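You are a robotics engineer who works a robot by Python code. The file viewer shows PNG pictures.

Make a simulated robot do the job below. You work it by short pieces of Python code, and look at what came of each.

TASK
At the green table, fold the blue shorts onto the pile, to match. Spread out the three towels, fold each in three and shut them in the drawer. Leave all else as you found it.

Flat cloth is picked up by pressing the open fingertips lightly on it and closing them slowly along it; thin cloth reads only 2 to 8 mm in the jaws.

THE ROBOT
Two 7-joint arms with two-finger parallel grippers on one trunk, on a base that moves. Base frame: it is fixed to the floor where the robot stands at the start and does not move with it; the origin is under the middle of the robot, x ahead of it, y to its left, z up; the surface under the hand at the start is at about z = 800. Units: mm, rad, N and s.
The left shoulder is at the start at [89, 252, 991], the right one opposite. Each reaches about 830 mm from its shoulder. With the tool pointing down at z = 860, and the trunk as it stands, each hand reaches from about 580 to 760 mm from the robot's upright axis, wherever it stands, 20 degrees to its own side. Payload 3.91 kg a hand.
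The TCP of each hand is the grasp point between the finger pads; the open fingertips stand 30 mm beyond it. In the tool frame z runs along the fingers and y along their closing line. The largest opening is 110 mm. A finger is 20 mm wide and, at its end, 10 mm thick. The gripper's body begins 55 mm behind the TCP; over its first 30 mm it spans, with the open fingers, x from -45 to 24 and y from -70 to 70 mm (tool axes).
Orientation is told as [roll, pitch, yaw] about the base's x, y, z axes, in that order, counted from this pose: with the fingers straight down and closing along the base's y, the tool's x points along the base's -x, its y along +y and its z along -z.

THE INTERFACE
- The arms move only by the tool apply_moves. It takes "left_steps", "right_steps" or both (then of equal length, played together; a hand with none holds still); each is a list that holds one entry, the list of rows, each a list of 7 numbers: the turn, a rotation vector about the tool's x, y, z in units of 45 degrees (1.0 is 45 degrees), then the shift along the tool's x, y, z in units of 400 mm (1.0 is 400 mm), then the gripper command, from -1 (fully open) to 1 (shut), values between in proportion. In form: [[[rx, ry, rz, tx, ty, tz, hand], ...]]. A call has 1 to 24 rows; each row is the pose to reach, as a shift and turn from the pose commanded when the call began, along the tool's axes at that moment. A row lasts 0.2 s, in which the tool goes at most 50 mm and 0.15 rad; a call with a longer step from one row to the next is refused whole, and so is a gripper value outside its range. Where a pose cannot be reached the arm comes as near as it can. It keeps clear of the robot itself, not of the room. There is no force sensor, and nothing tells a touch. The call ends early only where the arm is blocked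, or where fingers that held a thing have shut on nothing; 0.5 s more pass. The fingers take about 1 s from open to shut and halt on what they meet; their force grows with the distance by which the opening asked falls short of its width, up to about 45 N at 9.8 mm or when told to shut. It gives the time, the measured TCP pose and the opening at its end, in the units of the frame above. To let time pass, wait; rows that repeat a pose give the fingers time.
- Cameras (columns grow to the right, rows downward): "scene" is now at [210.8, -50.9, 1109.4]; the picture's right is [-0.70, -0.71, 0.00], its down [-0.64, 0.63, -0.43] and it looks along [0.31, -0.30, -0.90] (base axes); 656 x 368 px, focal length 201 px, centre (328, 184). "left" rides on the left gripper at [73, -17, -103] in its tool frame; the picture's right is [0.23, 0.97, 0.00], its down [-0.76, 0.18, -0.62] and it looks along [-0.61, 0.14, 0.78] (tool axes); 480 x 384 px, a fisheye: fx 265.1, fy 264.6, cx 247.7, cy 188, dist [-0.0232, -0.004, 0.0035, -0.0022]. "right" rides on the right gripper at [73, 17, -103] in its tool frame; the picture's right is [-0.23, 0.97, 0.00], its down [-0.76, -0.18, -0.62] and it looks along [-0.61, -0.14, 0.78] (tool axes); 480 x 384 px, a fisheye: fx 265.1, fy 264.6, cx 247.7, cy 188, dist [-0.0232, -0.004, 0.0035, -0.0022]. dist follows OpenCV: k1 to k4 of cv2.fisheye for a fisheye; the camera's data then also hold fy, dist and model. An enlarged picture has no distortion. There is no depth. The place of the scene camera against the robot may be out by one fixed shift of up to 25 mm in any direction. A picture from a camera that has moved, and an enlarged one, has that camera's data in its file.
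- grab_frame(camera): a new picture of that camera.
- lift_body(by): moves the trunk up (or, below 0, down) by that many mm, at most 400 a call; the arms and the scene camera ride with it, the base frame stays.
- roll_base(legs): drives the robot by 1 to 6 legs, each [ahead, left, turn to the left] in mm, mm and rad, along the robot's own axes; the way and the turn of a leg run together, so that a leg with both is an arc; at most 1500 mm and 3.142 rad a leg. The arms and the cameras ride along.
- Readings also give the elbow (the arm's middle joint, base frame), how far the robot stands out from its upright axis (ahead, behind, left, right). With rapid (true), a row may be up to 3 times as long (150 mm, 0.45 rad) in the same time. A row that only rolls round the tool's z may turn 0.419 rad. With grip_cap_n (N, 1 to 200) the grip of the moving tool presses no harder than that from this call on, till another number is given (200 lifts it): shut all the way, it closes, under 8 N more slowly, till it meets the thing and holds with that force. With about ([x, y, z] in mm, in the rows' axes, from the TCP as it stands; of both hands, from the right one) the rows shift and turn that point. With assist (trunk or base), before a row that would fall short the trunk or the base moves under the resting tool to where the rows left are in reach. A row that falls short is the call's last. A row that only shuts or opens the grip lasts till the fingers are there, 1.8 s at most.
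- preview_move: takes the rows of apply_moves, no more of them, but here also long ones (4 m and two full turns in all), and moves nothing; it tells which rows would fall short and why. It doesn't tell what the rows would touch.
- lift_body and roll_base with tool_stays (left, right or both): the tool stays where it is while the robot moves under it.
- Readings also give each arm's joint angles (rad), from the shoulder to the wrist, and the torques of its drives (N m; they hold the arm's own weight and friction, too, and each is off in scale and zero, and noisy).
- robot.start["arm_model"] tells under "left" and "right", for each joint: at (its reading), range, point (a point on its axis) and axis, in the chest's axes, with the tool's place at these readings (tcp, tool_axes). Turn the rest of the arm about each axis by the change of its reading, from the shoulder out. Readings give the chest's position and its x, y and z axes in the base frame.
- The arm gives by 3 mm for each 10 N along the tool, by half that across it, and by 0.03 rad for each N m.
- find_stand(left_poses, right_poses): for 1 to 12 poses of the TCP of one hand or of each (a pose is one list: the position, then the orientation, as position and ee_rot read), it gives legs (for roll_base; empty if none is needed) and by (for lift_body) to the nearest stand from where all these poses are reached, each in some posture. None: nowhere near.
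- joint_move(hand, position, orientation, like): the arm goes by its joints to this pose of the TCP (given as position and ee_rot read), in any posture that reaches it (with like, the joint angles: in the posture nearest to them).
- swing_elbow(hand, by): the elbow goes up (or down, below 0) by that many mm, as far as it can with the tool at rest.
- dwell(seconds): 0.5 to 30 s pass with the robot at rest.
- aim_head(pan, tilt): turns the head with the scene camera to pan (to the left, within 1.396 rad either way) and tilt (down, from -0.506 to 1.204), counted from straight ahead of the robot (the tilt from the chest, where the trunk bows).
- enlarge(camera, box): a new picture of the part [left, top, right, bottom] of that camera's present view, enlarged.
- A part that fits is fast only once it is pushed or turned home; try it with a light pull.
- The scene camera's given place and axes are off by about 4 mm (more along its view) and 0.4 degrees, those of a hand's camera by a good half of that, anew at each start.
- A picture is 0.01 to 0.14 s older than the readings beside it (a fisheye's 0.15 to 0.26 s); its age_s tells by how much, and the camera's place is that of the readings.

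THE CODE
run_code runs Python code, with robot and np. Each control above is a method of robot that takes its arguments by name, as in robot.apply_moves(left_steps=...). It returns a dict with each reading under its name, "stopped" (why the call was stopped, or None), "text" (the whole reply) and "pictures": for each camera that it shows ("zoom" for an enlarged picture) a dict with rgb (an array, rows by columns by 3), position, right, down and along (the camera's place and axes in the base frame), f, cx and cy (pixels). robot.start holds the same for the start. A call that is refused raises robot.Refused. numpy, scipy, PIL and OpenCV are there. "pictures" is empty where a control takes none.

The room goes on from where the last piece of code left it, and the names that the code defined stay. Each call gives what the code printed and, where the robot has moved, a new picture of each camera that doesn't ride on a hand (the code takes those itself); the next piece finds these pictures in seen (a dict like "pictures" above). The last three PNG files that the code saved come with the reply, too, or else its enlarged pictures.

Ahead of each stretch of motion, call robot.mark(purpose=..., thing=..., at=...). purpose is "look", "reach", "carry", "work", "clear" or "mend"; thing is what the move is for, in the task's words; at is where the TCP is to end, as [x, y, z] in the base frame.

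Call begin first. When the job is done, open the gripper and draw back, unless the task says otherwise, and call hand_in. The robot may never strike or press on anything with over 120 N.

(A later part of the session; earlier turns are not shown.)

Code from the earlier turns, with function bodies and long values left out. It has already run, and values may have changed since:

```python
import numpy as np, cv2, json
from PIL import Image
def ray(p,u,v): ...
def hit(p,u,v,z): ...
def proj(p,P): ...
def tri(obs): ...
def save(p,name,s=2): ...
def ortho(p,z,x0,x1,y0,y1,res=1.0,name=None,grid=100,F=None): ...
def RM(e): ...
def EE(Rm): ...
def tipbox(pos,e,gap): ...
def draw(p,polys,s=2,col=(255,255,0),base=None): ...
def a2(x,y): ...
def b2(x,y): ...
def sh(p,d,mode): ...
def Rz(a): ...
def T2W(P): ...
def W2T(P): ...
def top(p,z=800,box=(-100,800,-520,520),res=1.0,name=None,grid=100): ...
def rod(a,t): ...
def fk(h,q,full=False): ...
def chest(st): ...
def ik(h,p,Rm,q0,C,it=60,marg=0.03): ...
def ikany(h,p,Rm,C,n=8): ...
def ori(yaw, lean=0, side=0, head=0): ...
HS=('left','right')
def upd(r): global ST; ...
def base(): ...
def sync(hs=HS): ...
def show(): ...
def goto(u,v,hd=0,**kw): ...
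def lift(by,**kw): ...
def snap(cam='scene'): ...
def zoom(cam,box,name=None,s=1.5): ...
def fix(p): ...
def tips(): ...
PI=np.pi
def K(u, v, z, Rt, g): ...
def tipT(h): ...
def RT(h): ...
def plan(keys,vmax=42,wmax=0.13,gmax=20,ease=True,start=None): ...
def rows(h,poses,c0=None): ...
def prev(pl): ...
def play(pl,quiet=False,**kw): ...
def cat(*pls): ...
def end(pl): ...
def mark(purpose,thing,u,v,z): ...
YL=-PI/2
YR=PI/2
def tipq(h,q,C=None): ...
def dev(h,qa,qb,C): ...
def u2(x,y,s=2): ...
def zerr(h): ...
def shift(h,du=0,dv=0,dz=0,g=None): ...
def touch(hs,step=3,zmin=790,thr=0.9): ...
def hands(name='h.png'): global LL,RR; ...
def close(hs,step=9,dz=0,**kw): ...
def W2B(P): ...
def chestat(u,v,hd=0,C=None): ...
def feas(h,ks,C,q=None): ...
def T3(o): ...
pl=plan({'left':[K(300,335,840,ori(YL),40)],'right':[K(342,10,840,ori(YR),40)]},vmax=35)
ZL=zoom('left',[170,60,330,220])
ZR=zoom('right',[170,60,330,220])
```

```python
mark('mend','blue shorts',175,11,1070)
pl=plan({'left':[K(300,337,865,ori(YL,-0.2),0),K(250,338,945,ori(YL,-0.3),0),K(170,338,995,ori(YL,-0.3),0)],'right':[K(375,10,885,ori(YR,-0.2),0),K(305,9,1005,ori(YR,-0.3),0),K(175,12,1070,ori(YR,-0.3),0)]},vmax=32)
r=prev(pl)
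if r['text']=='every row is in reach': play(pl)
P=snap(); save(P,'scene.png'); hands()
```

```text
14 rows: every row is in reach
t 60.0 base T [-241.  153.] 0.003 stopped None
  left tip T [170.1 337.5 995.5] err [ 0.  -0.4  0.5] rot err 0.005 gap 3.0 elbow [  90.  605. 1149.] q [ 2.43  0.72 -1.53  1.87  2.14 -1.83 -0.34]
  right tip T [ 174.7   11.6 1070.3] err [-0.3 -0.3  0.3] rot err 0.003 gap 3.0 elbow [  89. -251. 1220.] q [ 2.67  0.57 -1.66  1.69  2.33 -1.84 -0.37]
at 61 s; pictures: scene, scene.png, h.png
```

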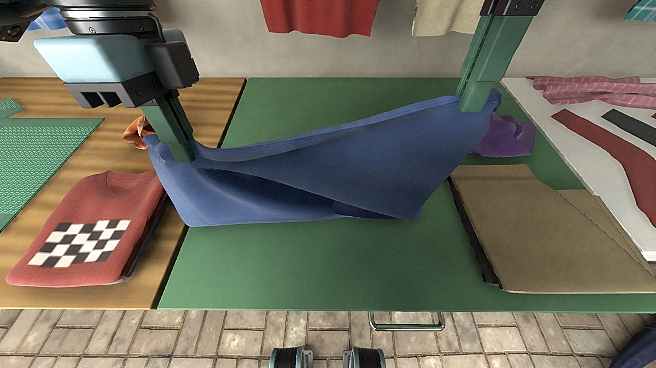

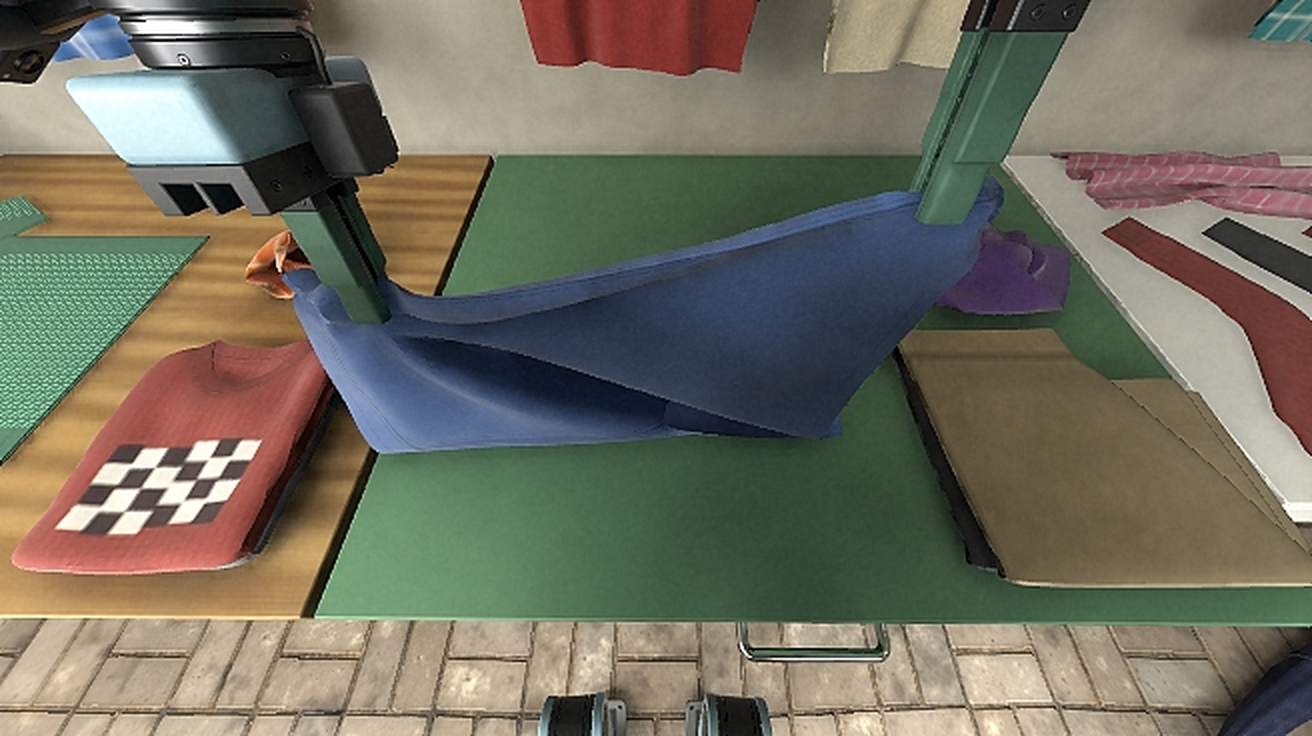

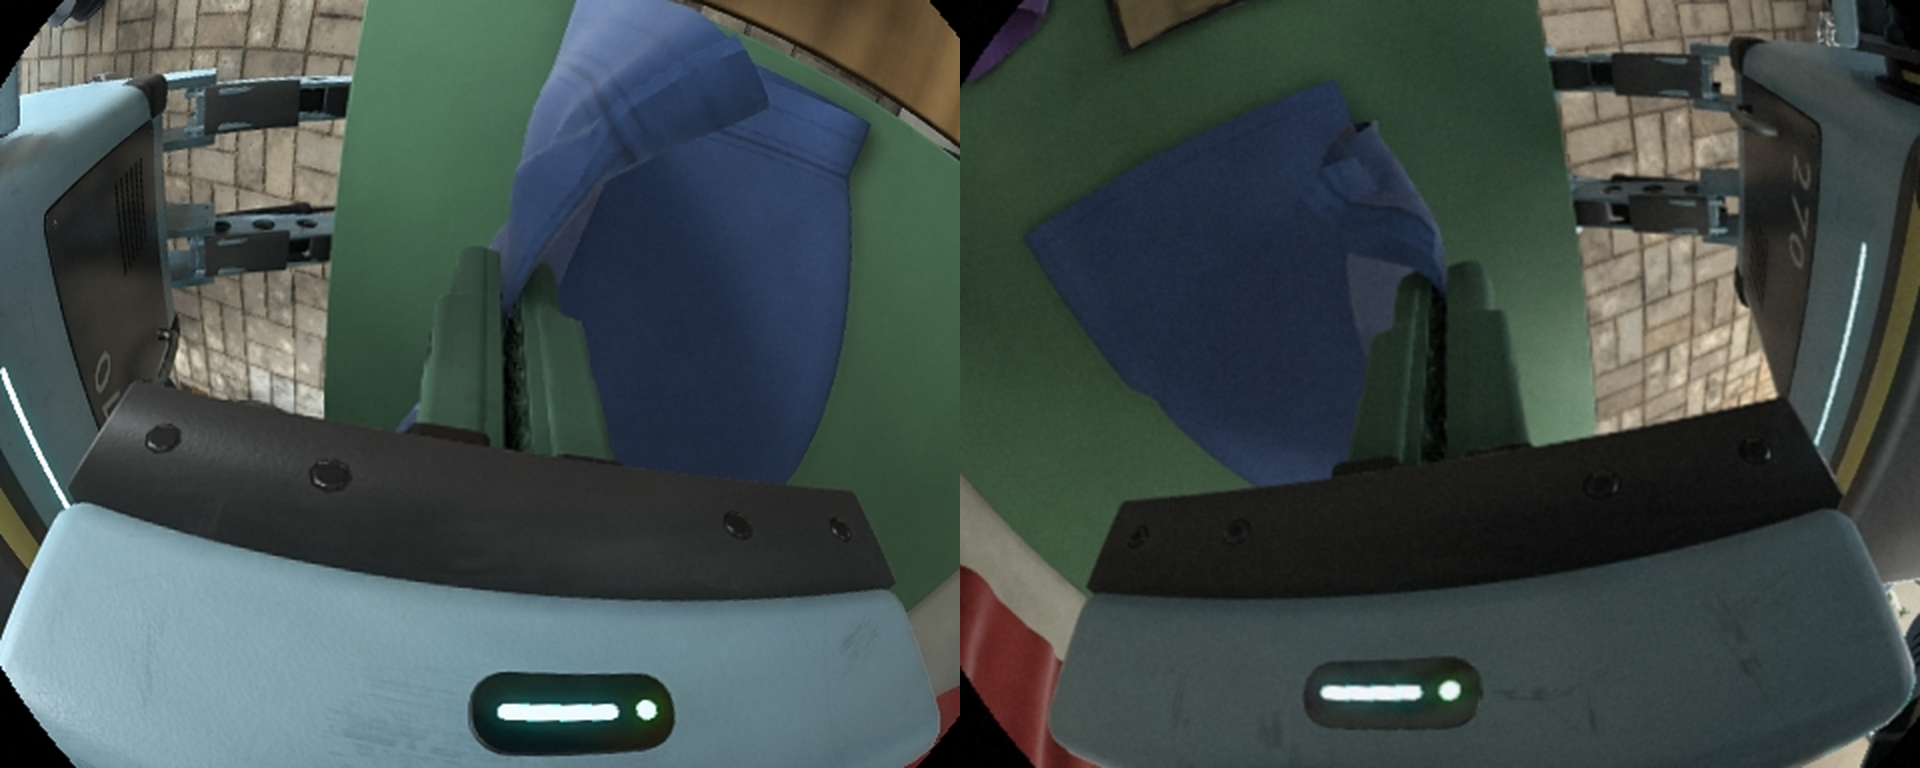

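```python
mark('work','blue shorts',405,15,820)
pl=plan({'left':[K(185,340,968,ori(YL,-0.3),0),K(255,340,897,ori(YL,-0.35),0),K(303,340,845,ori(YL,-0.4),0)],'right':[K(182,13,1048,ori(YR,-0.3),0),K(290,14,948,ori(YR,-0.3),0),K(380,15,855,ori(YR,-0.3),0)]},vmax=28)
r=prev(pl)
if r['text']=='every row is in reach': play(pl)
Z=zoom('scene',[180,110,440,245],'z.png',2); hands()
```

```text
13 rows: every row is in reach
t 63.8 base T [-241.  153.] 0.003 stopped None
  left tip T [303.  339.5 845.3] err [-0.1 -0.5  0.4] rot err 0.006 gap 3.0 elbow [ 145.  528. 1072.] q [ 2.14  0.46 -1.67  1.22  1.89 -1.78 -0.8 ]
  right tip T [379.5  14.6 855. ] err [-0.5 -0.3  0. ] rot err 0.002 gap 3.0 elbow [ 167. -118. 1087.] q [ 2.2   0.15 -1.8   0.71  1.94 -1.74 -1.02]
at 64 s; pictures: scene, z.png, h.png
```

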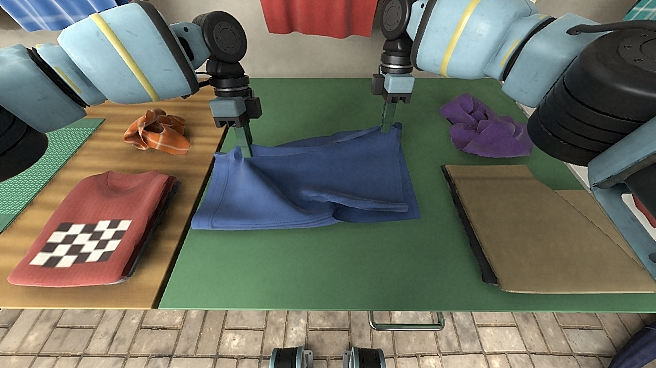

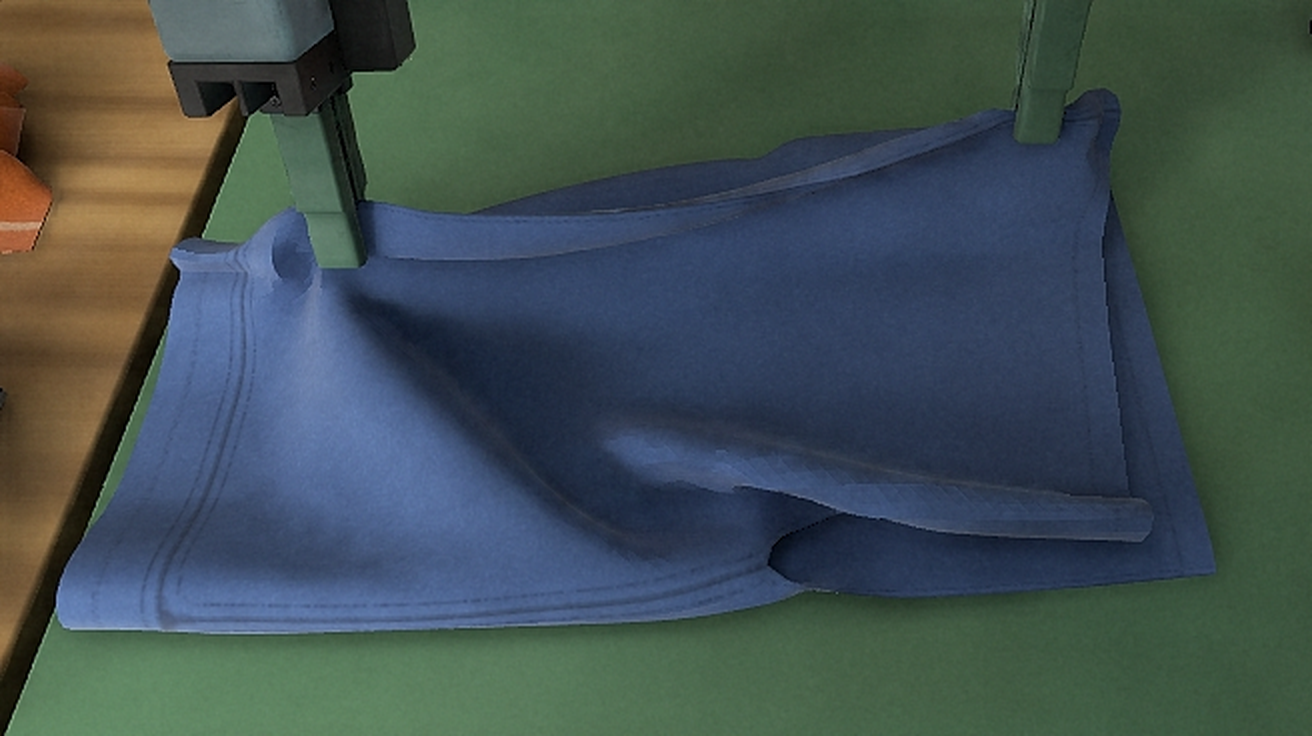

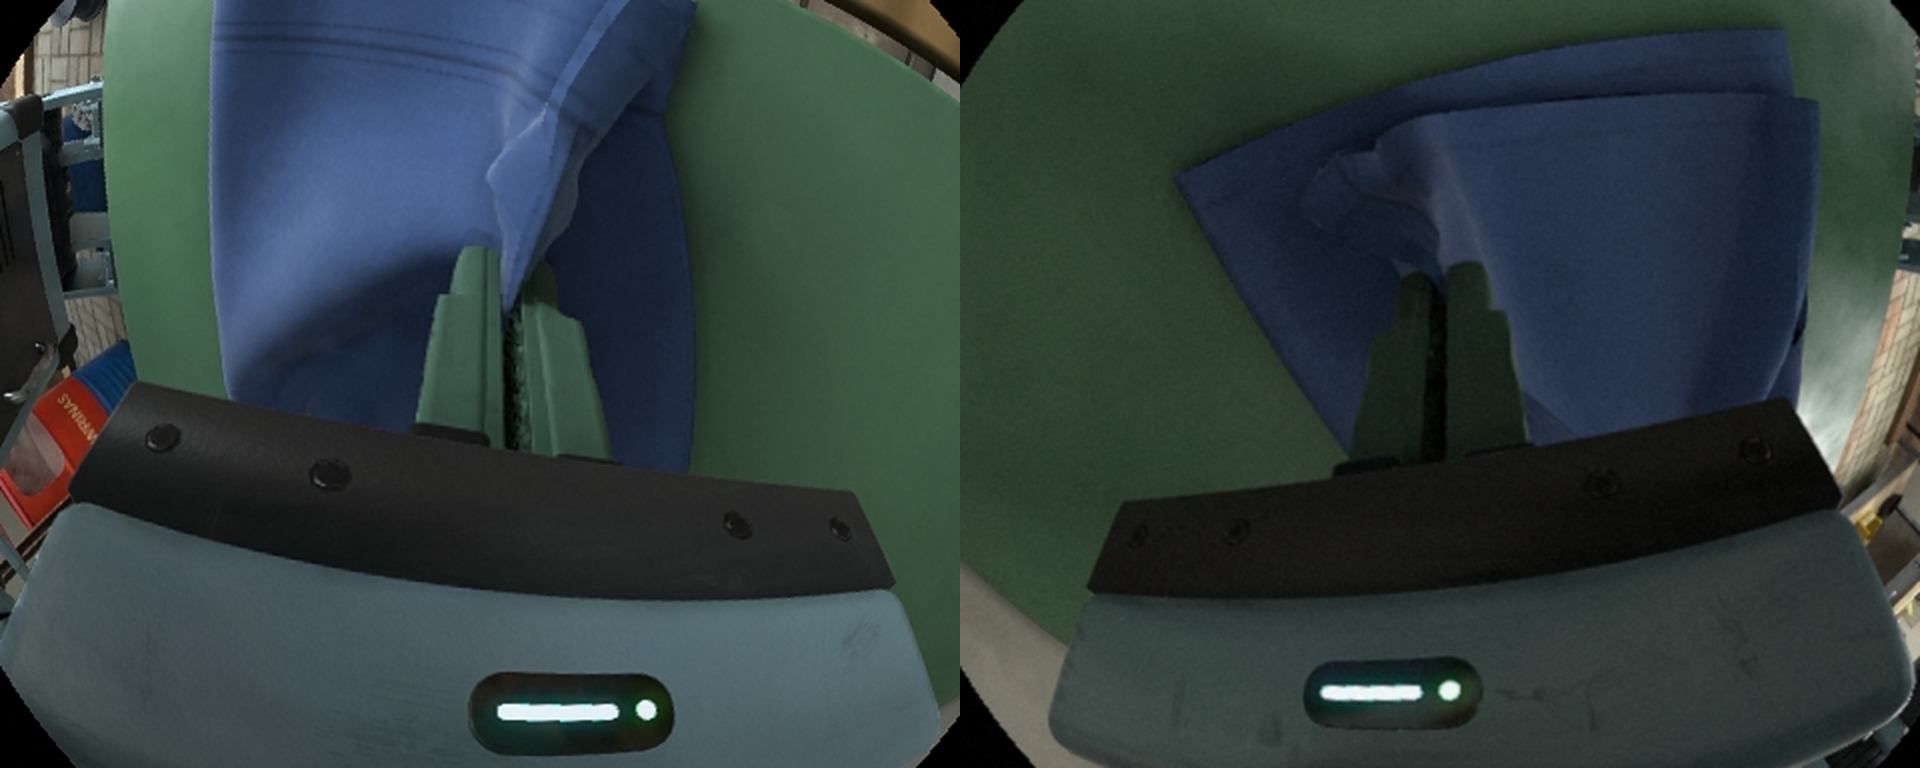

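```python
mark('mend','blue shorts',75,8,1065)
pl=plan({'left':[K(250,336,910,ori(YL,-0.35),0),K(165,335,965,ori(YL,-0.4),0),K(90,334,972,ori(YL,-0.45),0)],'right':[K(310,12,985,ori(YR,-0.35),0),K(185,10,1068,ori(YR,-0.4),0),K(80,8,1070,ori(YR,-0.45),0)]},vmax=34)
r=prev(pl)
if r['text']=='every row is in reach': play(pl)
P=snap(); save(P,'scene.png'); hands()
```

```text
14 rows: every row is in reach
t 67.6 base T [-241.  153.] 0.003 stopped None
  left tip T [ 90.7 333.2 972.2] err [ 0.7 -0.8  0.3] rot err 0.006 gap 3.0 elbow [  80.  621. 1136.] q [ 2.39  0.79 -1.55  2.09  2.28 -1.76 -0.19]
  right tip T [  79.7    7.5 1070.1] err [-0.4 -0.5  0.2] rot err 0.004 gap 3.0 elbow [  72. -278. 1218.] q [ 2.7   0.66 -1.61  1.95  2.54 -1.79 -0.18]
at 68 s; pictures: scene, scene.png, h.png
```

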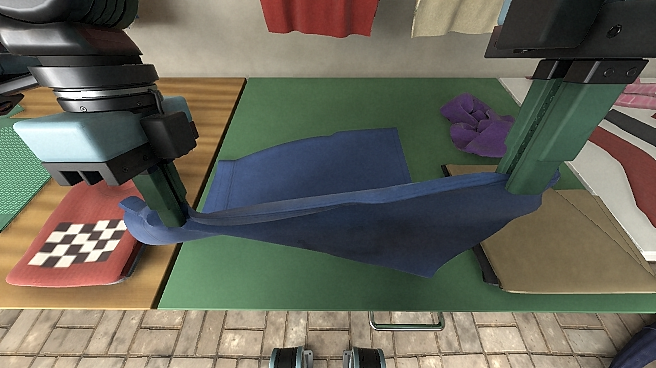

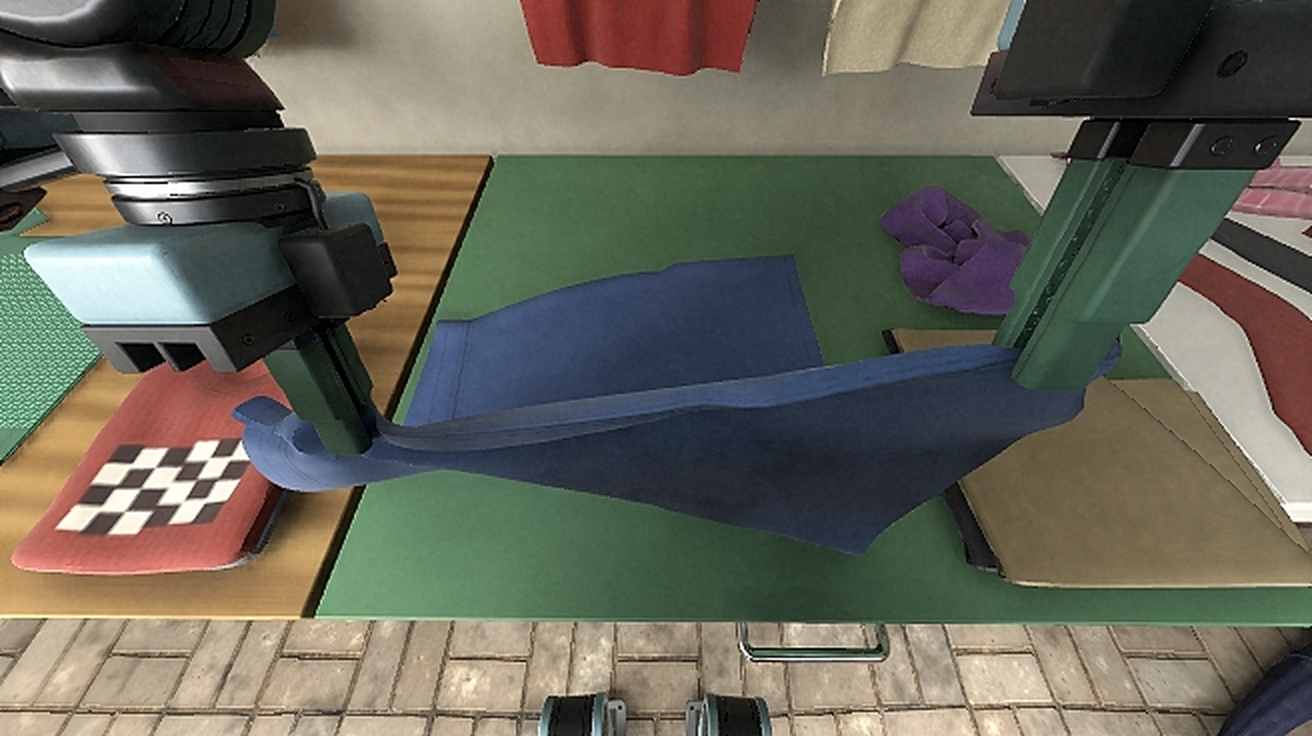

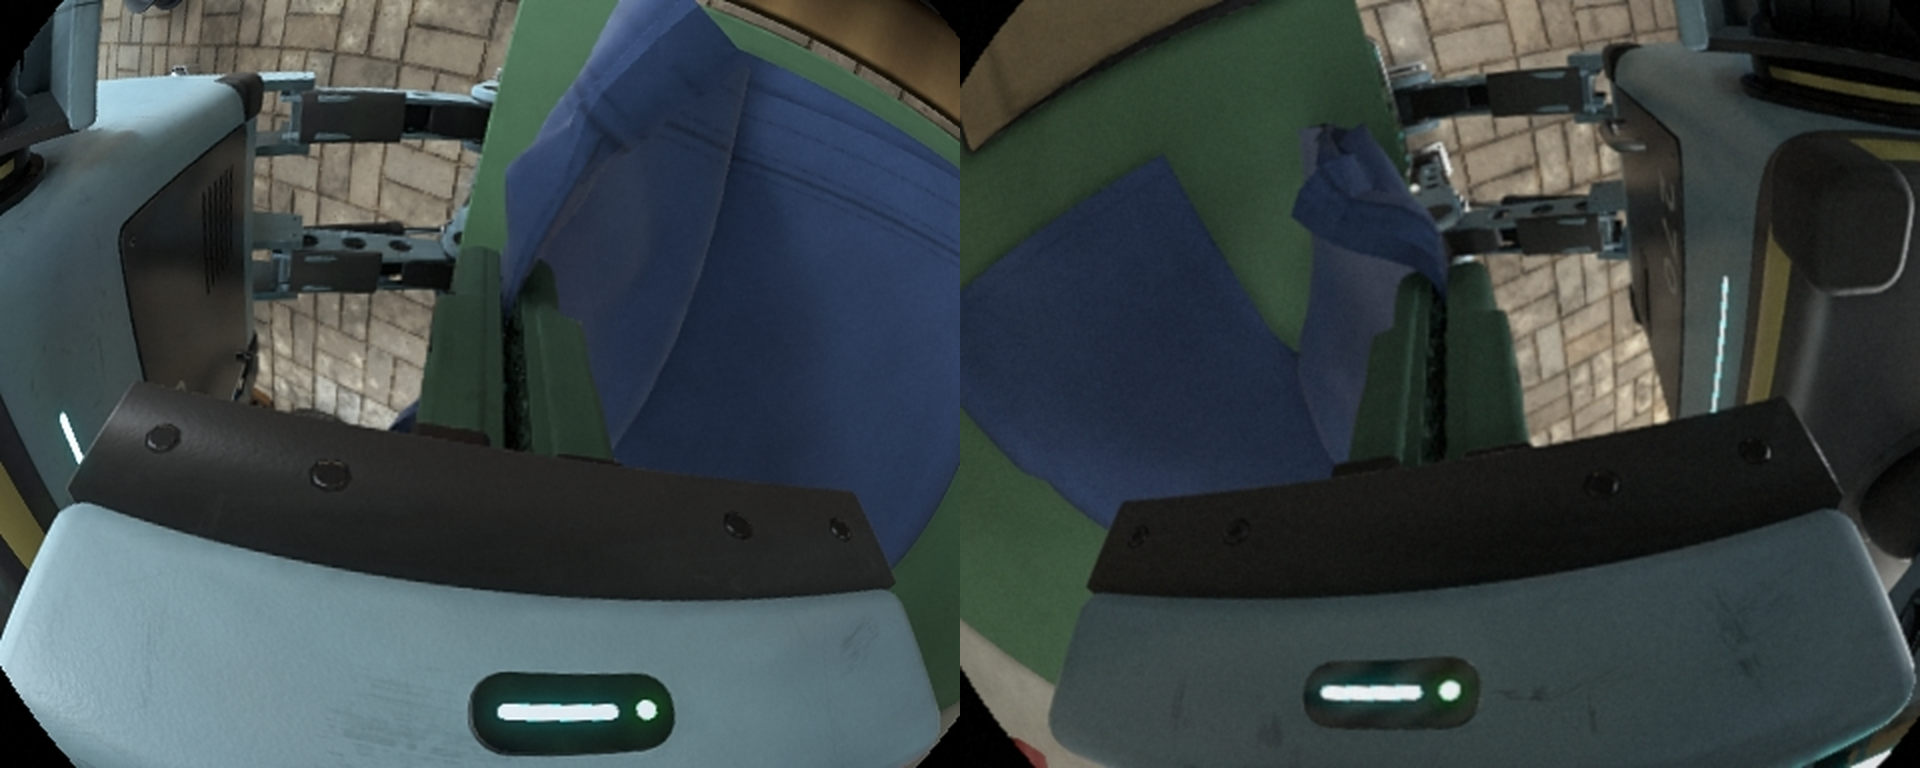

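```python
print(W2T(hit(P,*u2(865,553),805)),W2T(hit(P,*u2(865,553),835)))
mark('work','blue shorts',405,12,820)
pl=plan({'left':[K(110,334,955,ori(YL,-0.45),0),K(170,334,945,ori(YL,-0.45),0),K(245,335,900,ori(YL,-0.45),0),K(290,335,848,ori(YL,-0.45),0)],
 'right':[K(110,8,1042,ori(YR,-0.45),0),K(205,8,1025,ori(YR,-0.4),0),K(315,9,955,ori(YR,-0.35),0),K(380,10,862,ori(YR,-0.3),0)]},vmax=30)
r=prev(pl)
if r['text']=='every row is in reach': play(pl)
Z=zoom('scene',[180,110,440,245],'z.png',2); hands()
```

```text
[ 52.9544738  -34.79192159 805.        ] [ 48.65829456 -20.53470527 835.        ]
14 rows: every row is in reach
t 71.8 base T [-241.  153.] 0.003 stopped None
  left tip T [290.3 334.6 848. ] err [ 0.2 -0.4 -0. ] rot err 0.004 gap 3.0 elbow [ 146.  526. 1073.] q [ 2.14  0.45 -1.68  1.23  1.93 -1.8  -0.78]
  right tip T [379.5  10.  862.4] err [-0.5 -0.1  0.4] rot err 0.002 gap 3.0 elbow [ 166. -121. 1093.] q [ 2.21  0.16 -1.82  0.72  1.96 -1.74 -1.03]
at 72 s; pictures: scene, z.png, h.png
```

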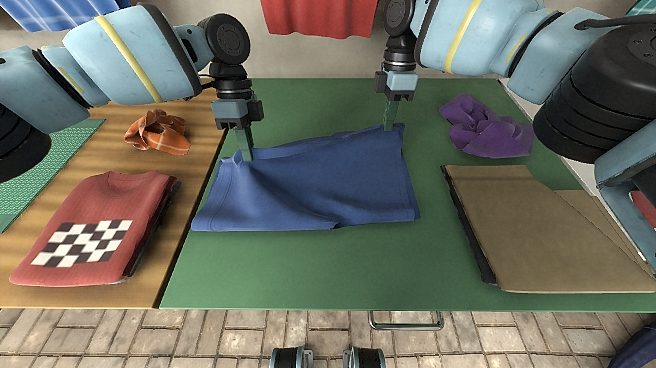

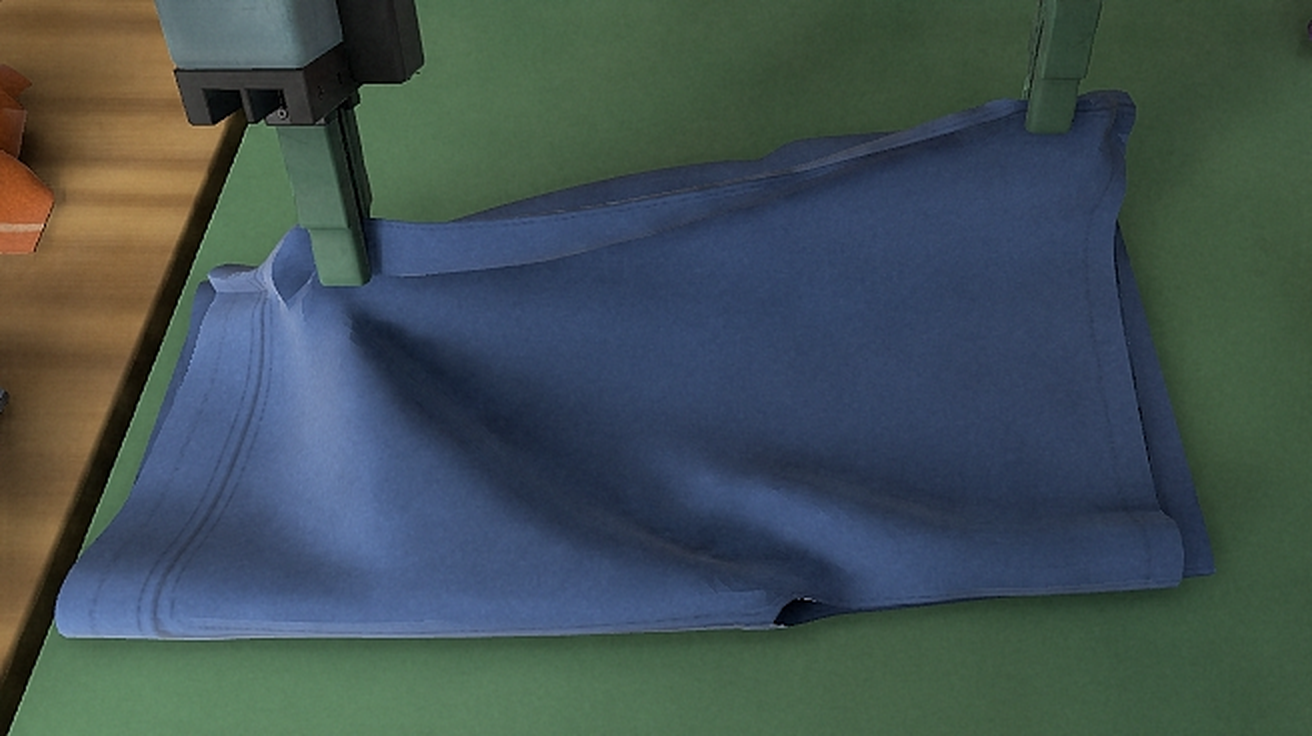

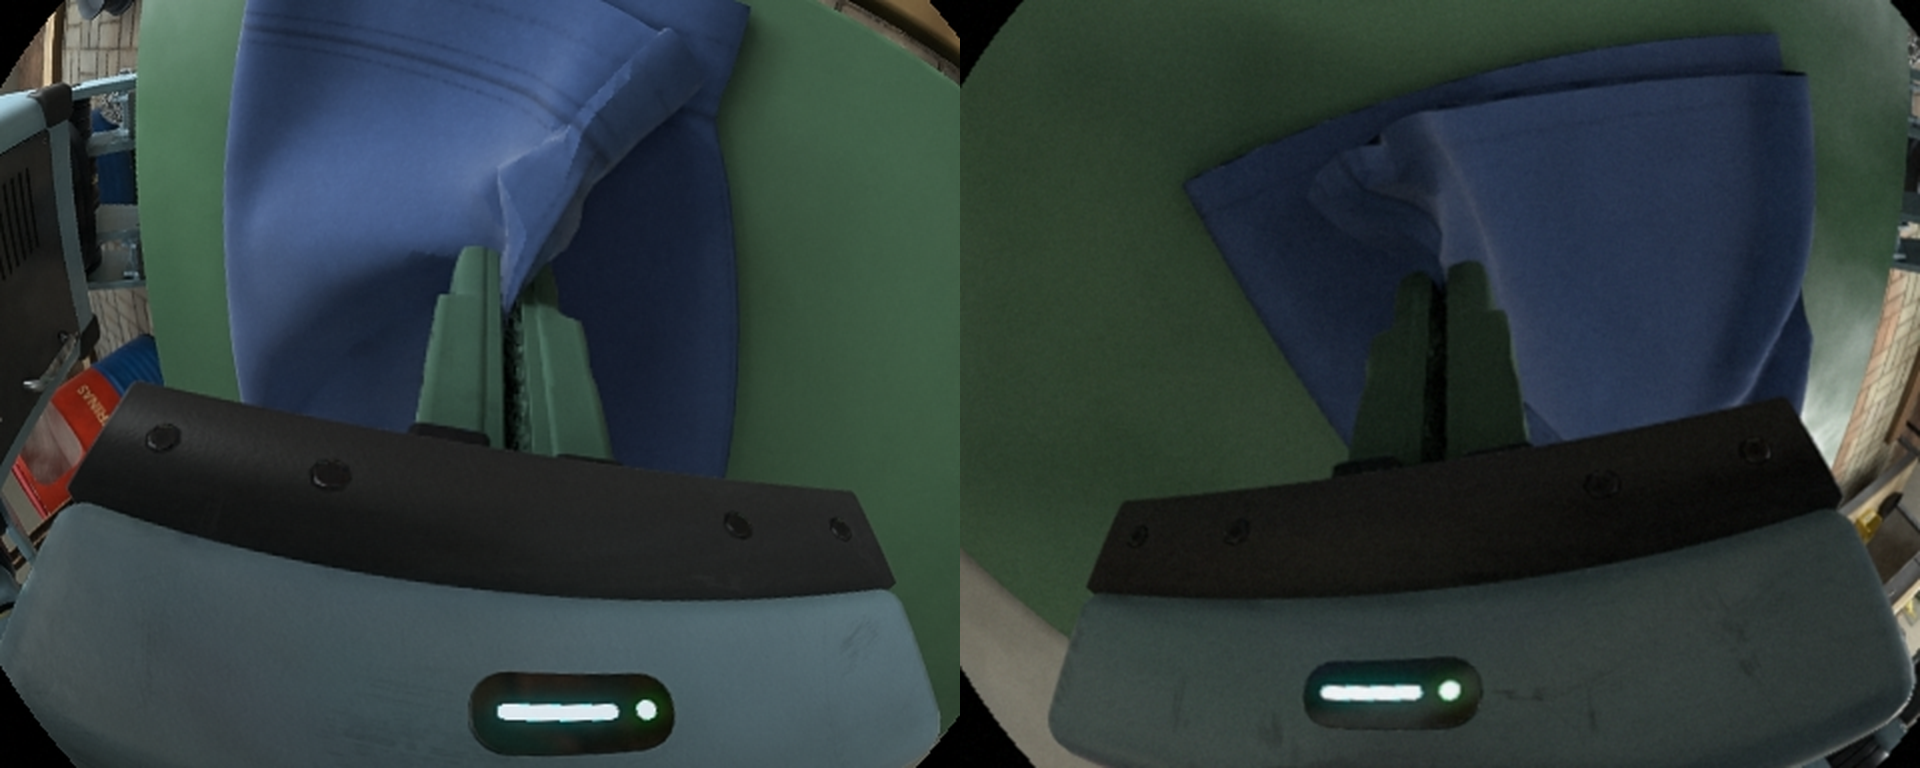

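```python
pl=plan({'left':[K(318,340,814,ori(YL,-0.45),0)],'right':[K(410,4,818,ori(YR,-0.22),0)]},vmax=16)
pl2=plan({'left':[K(331,340,813,ori(YL,-0.4),28),K(372,340,814,ori(YL,-0.3),34),K(375,335,880,ori(YL,-0.1),45)],
 'right':[K(423,4,815,ori(YR,-0.1),28),K(462,4,816,ori(YR,0.1),34),K(450,10,880,ori(YR,0.1),45)]},vmax=22,wmax=0.1,gmax=15,start=end(pl))
r=prev(cat(pl,pl2))
if r['text']=='every row is in reach':
    play(pl,quiet=True); mark('clear','blue shorts',450,10,880); play(pl2)
Z=zoom('scene',[180,110,440,245],'z.png',2); hands()
Image.fromarray(top(Z,806,(100,500,-100,460),0.5,grid=50)).save('o.png')
```

```text
14 rows: every row is in reach
t 76.1 base T [-241.  153.] 0.003 stopped None
  left tip T [375.2 334.6 880.5] err [ 0.2 -0.4  0.5] rot err 0.001 gap 44.0 elbow [ 148.  516. 1099.] q [ 2.23  0.42 -1.67  1.15  1.75 -1.64 -0.84]
  right tip T [449.9  10.6 880.7] err [-0.2  0.7  0.6] rot err 0.004 gap 45.5 elbow [ 161. -145. 1116.] q [ 2.3   0.23 -1.86  0.89  1.79 -1.41 -0.94]
at 76 s; pictures: scene, z.png, h.png, o.png
```

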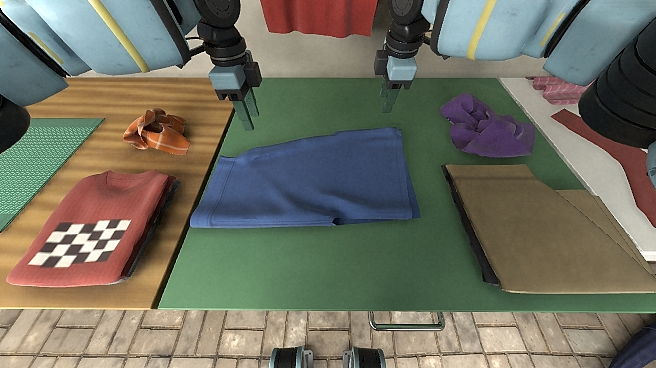

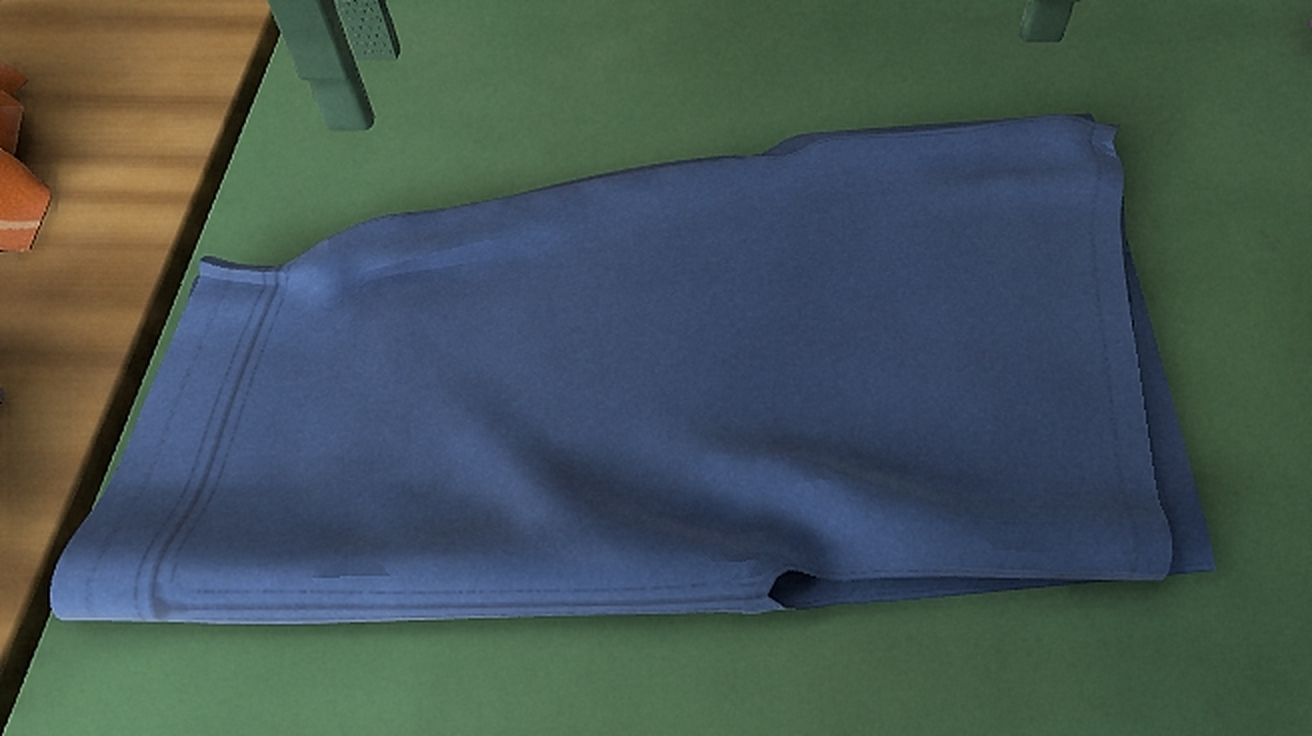

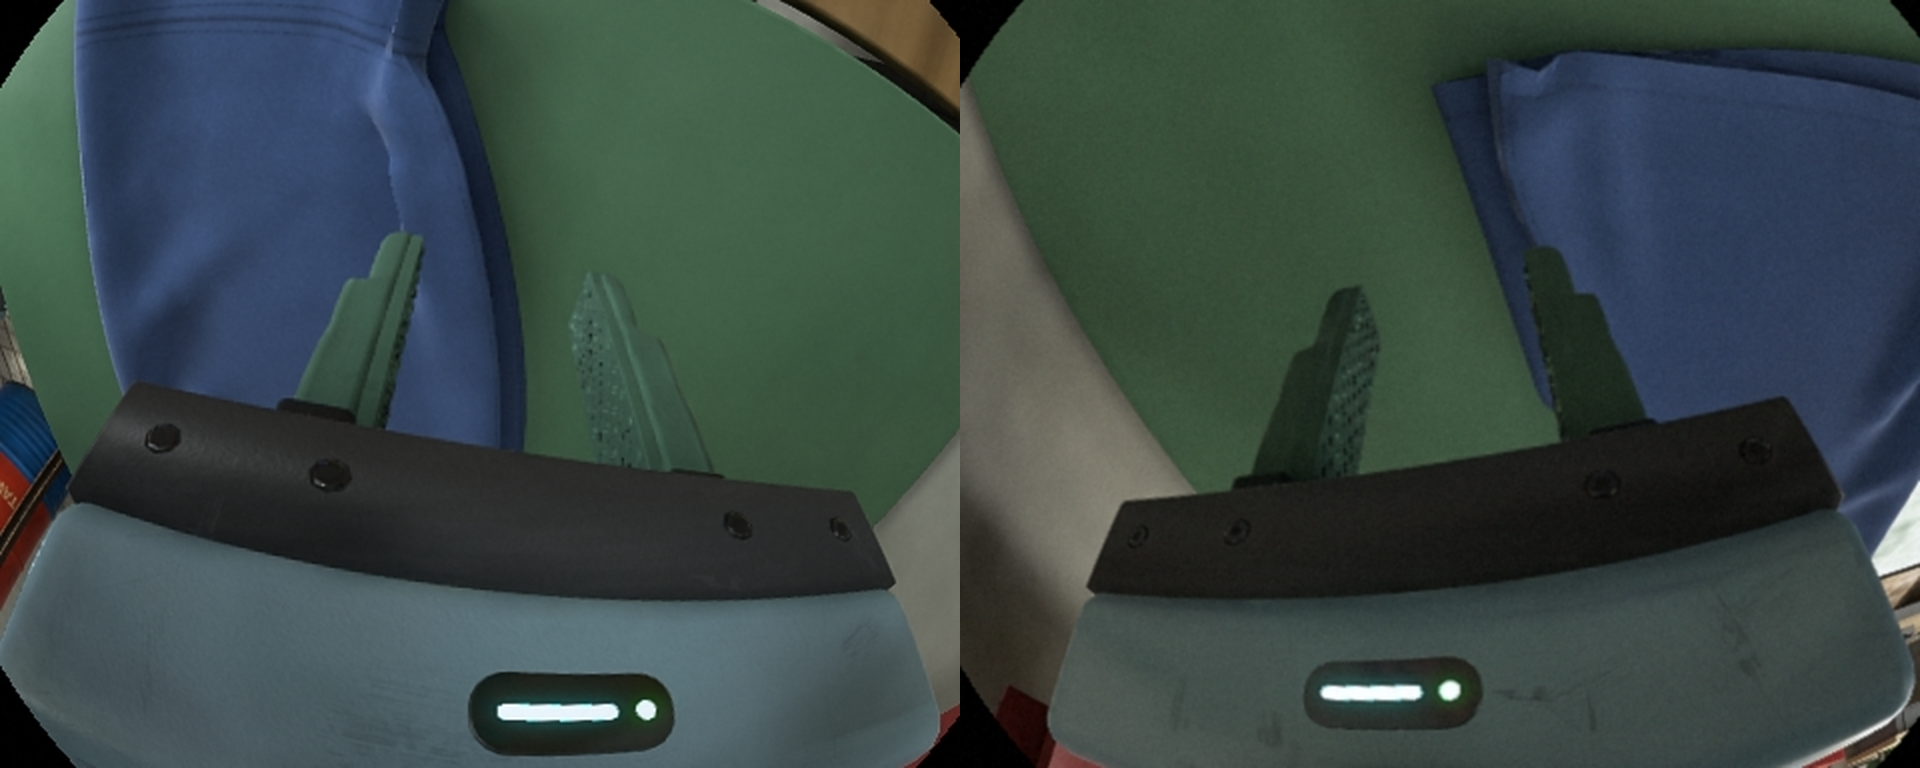

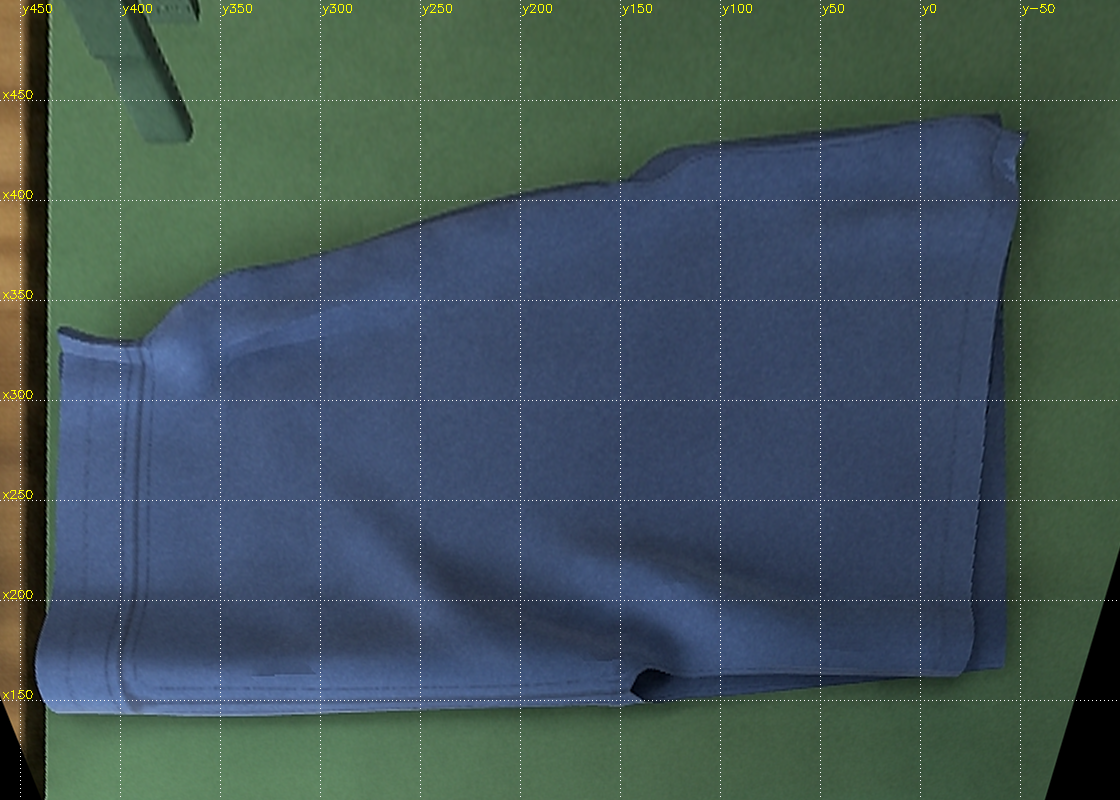

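```python
mark('reach','blue shorts',378,168,800)
pl=plan({'left':[K(260,260,880,ori(YL*0.5),56),K(187,170,850,ori(0),56),K(185,168,808,ori(0),56)],'right':[K(420,90,880,ori(PI*0.75),56),K(380,166,850,ori(PI),56),K(378,168,810,ori(PI),56)]},vmax=35)
pl2=plan({'left':[K(185,168,950,ori(0),0),K(200,170,1100,ori(0),0),K(230,230,1120,ori(-PI/4),0),K(300,255,1120,ori(-PI/2),0)],'right':[K(378,168,950,ori(PI),0),K(393,170,1100,ori(PI),0),K(366,94,1120,ori(PI*0.75),0),K(300,62,1120,ori(PI/2),0)]},start=end(pl))
prev(cat(pl,pl2))
r=prev(pl)
if r['text']=='every row is in reach': play(pl)
P=snap(); save(P,'scene.png'); hands()
```

```text
36 rows: right hand would fall short: row 14, 15, 16, 17, 18 (row 14: the arm would meet the robot's body; short by 20.0 mm and 0.0 rad; another posture of the arm reaches the last pose; with assist the robot looks for a place from which the rows are in reach)
15 rows: every row is in reach
t 79.5 base T [-241.  153.] 0.003 stopped None
  left tip T [184.5 167.6 807.7] err [-0.5 -0.4 -0.3] rot err 0.002 gap 55.0 elbow [ 160.  467. 1101.] q [ 2.25  0.26 -1.83  1.88  1.62 -1.32  1.59]
  right tip T [377.7 168.1 810. ] err [-0.3  0.2  0. ] rot err 0.003 gap 54.5 elbow [ 165.  -50. 1071.] q [ 2.16 -0.05 -1.79  0.86  1.74 -1.42 -2.25]
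at 80 s; pictures: scene, scene.png, h.png
```

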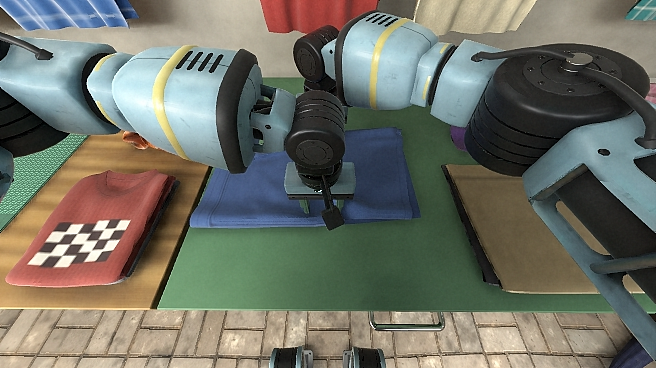

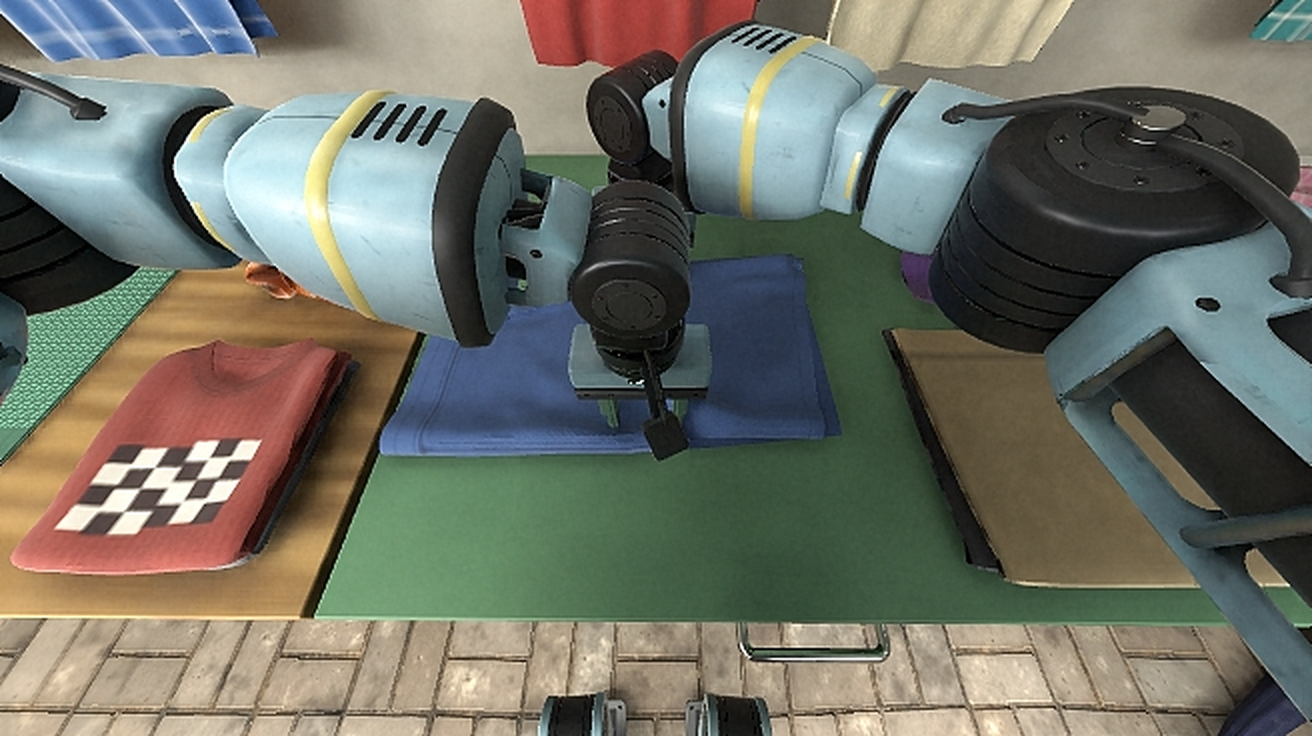

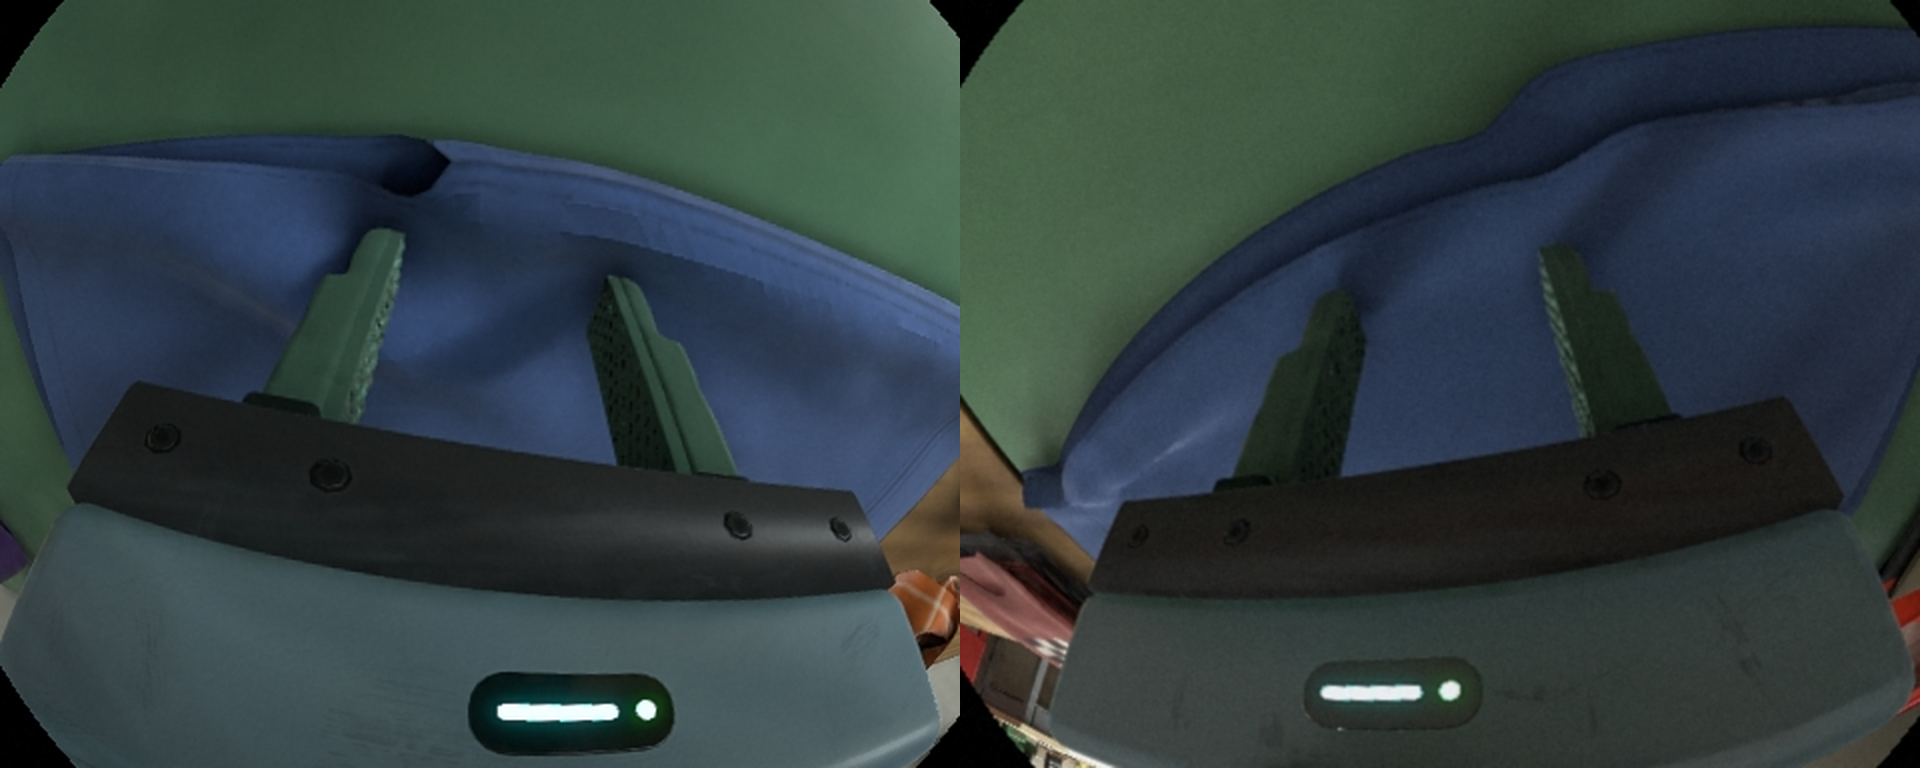

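```python
play(plan({'left':[K(185,168,799,ori(0),64)],'right':[K(378,168,802,ori(PI),64)]},vmax=6),quiet=True)
print([round(zerr(h),1) for h in HS])
def press(hs,want=2.6,maxd=7):
    for i in range(3):
        d={h:float(np.clip(want-max(zerr(h),0),0,maxd)) for h in hs}
        if max(d.values())<0.9: break
        play({h:[shift(h,dz=-(d[h] if d[h]>=0.9 else 0))] for h in hs},quiet=True)
        print('press',{h:(round(tipT(h)[2],1),round(zerr(h),1)) for h in hs})
press(HS,3.0)
close(HS,step=9)
hands()
```

```text
[np.float64(1.8), np.float64(1.8)]
press {'left': (np.float64(797.8), np.float64(2.5)), 'right': (np.float64(800.8), np.float64(2.8))}
t 88.9 base T [-241.  153.] 0.003 stopped None
  left tip T [185.5 167.3 800.9] err [ 0.4 -0.7  3.1] rot err 0.005 gap 6.8 elbow [ 162.  466. 1097.] q [ 2.24  0.26 -1.83  1.87  1.6  -1.32  1.59]
  right tip T [378.  168.7 803.9] err [-0.   0.7  3.1] rot err 0.004 gap 7.0 elbow [ 164.  -50. 1066.] q [ 2.14 -0.05 -1.79  0.85  1.73 -1.42 -2.25]
at 89 s; pictures: scene, h.png
```

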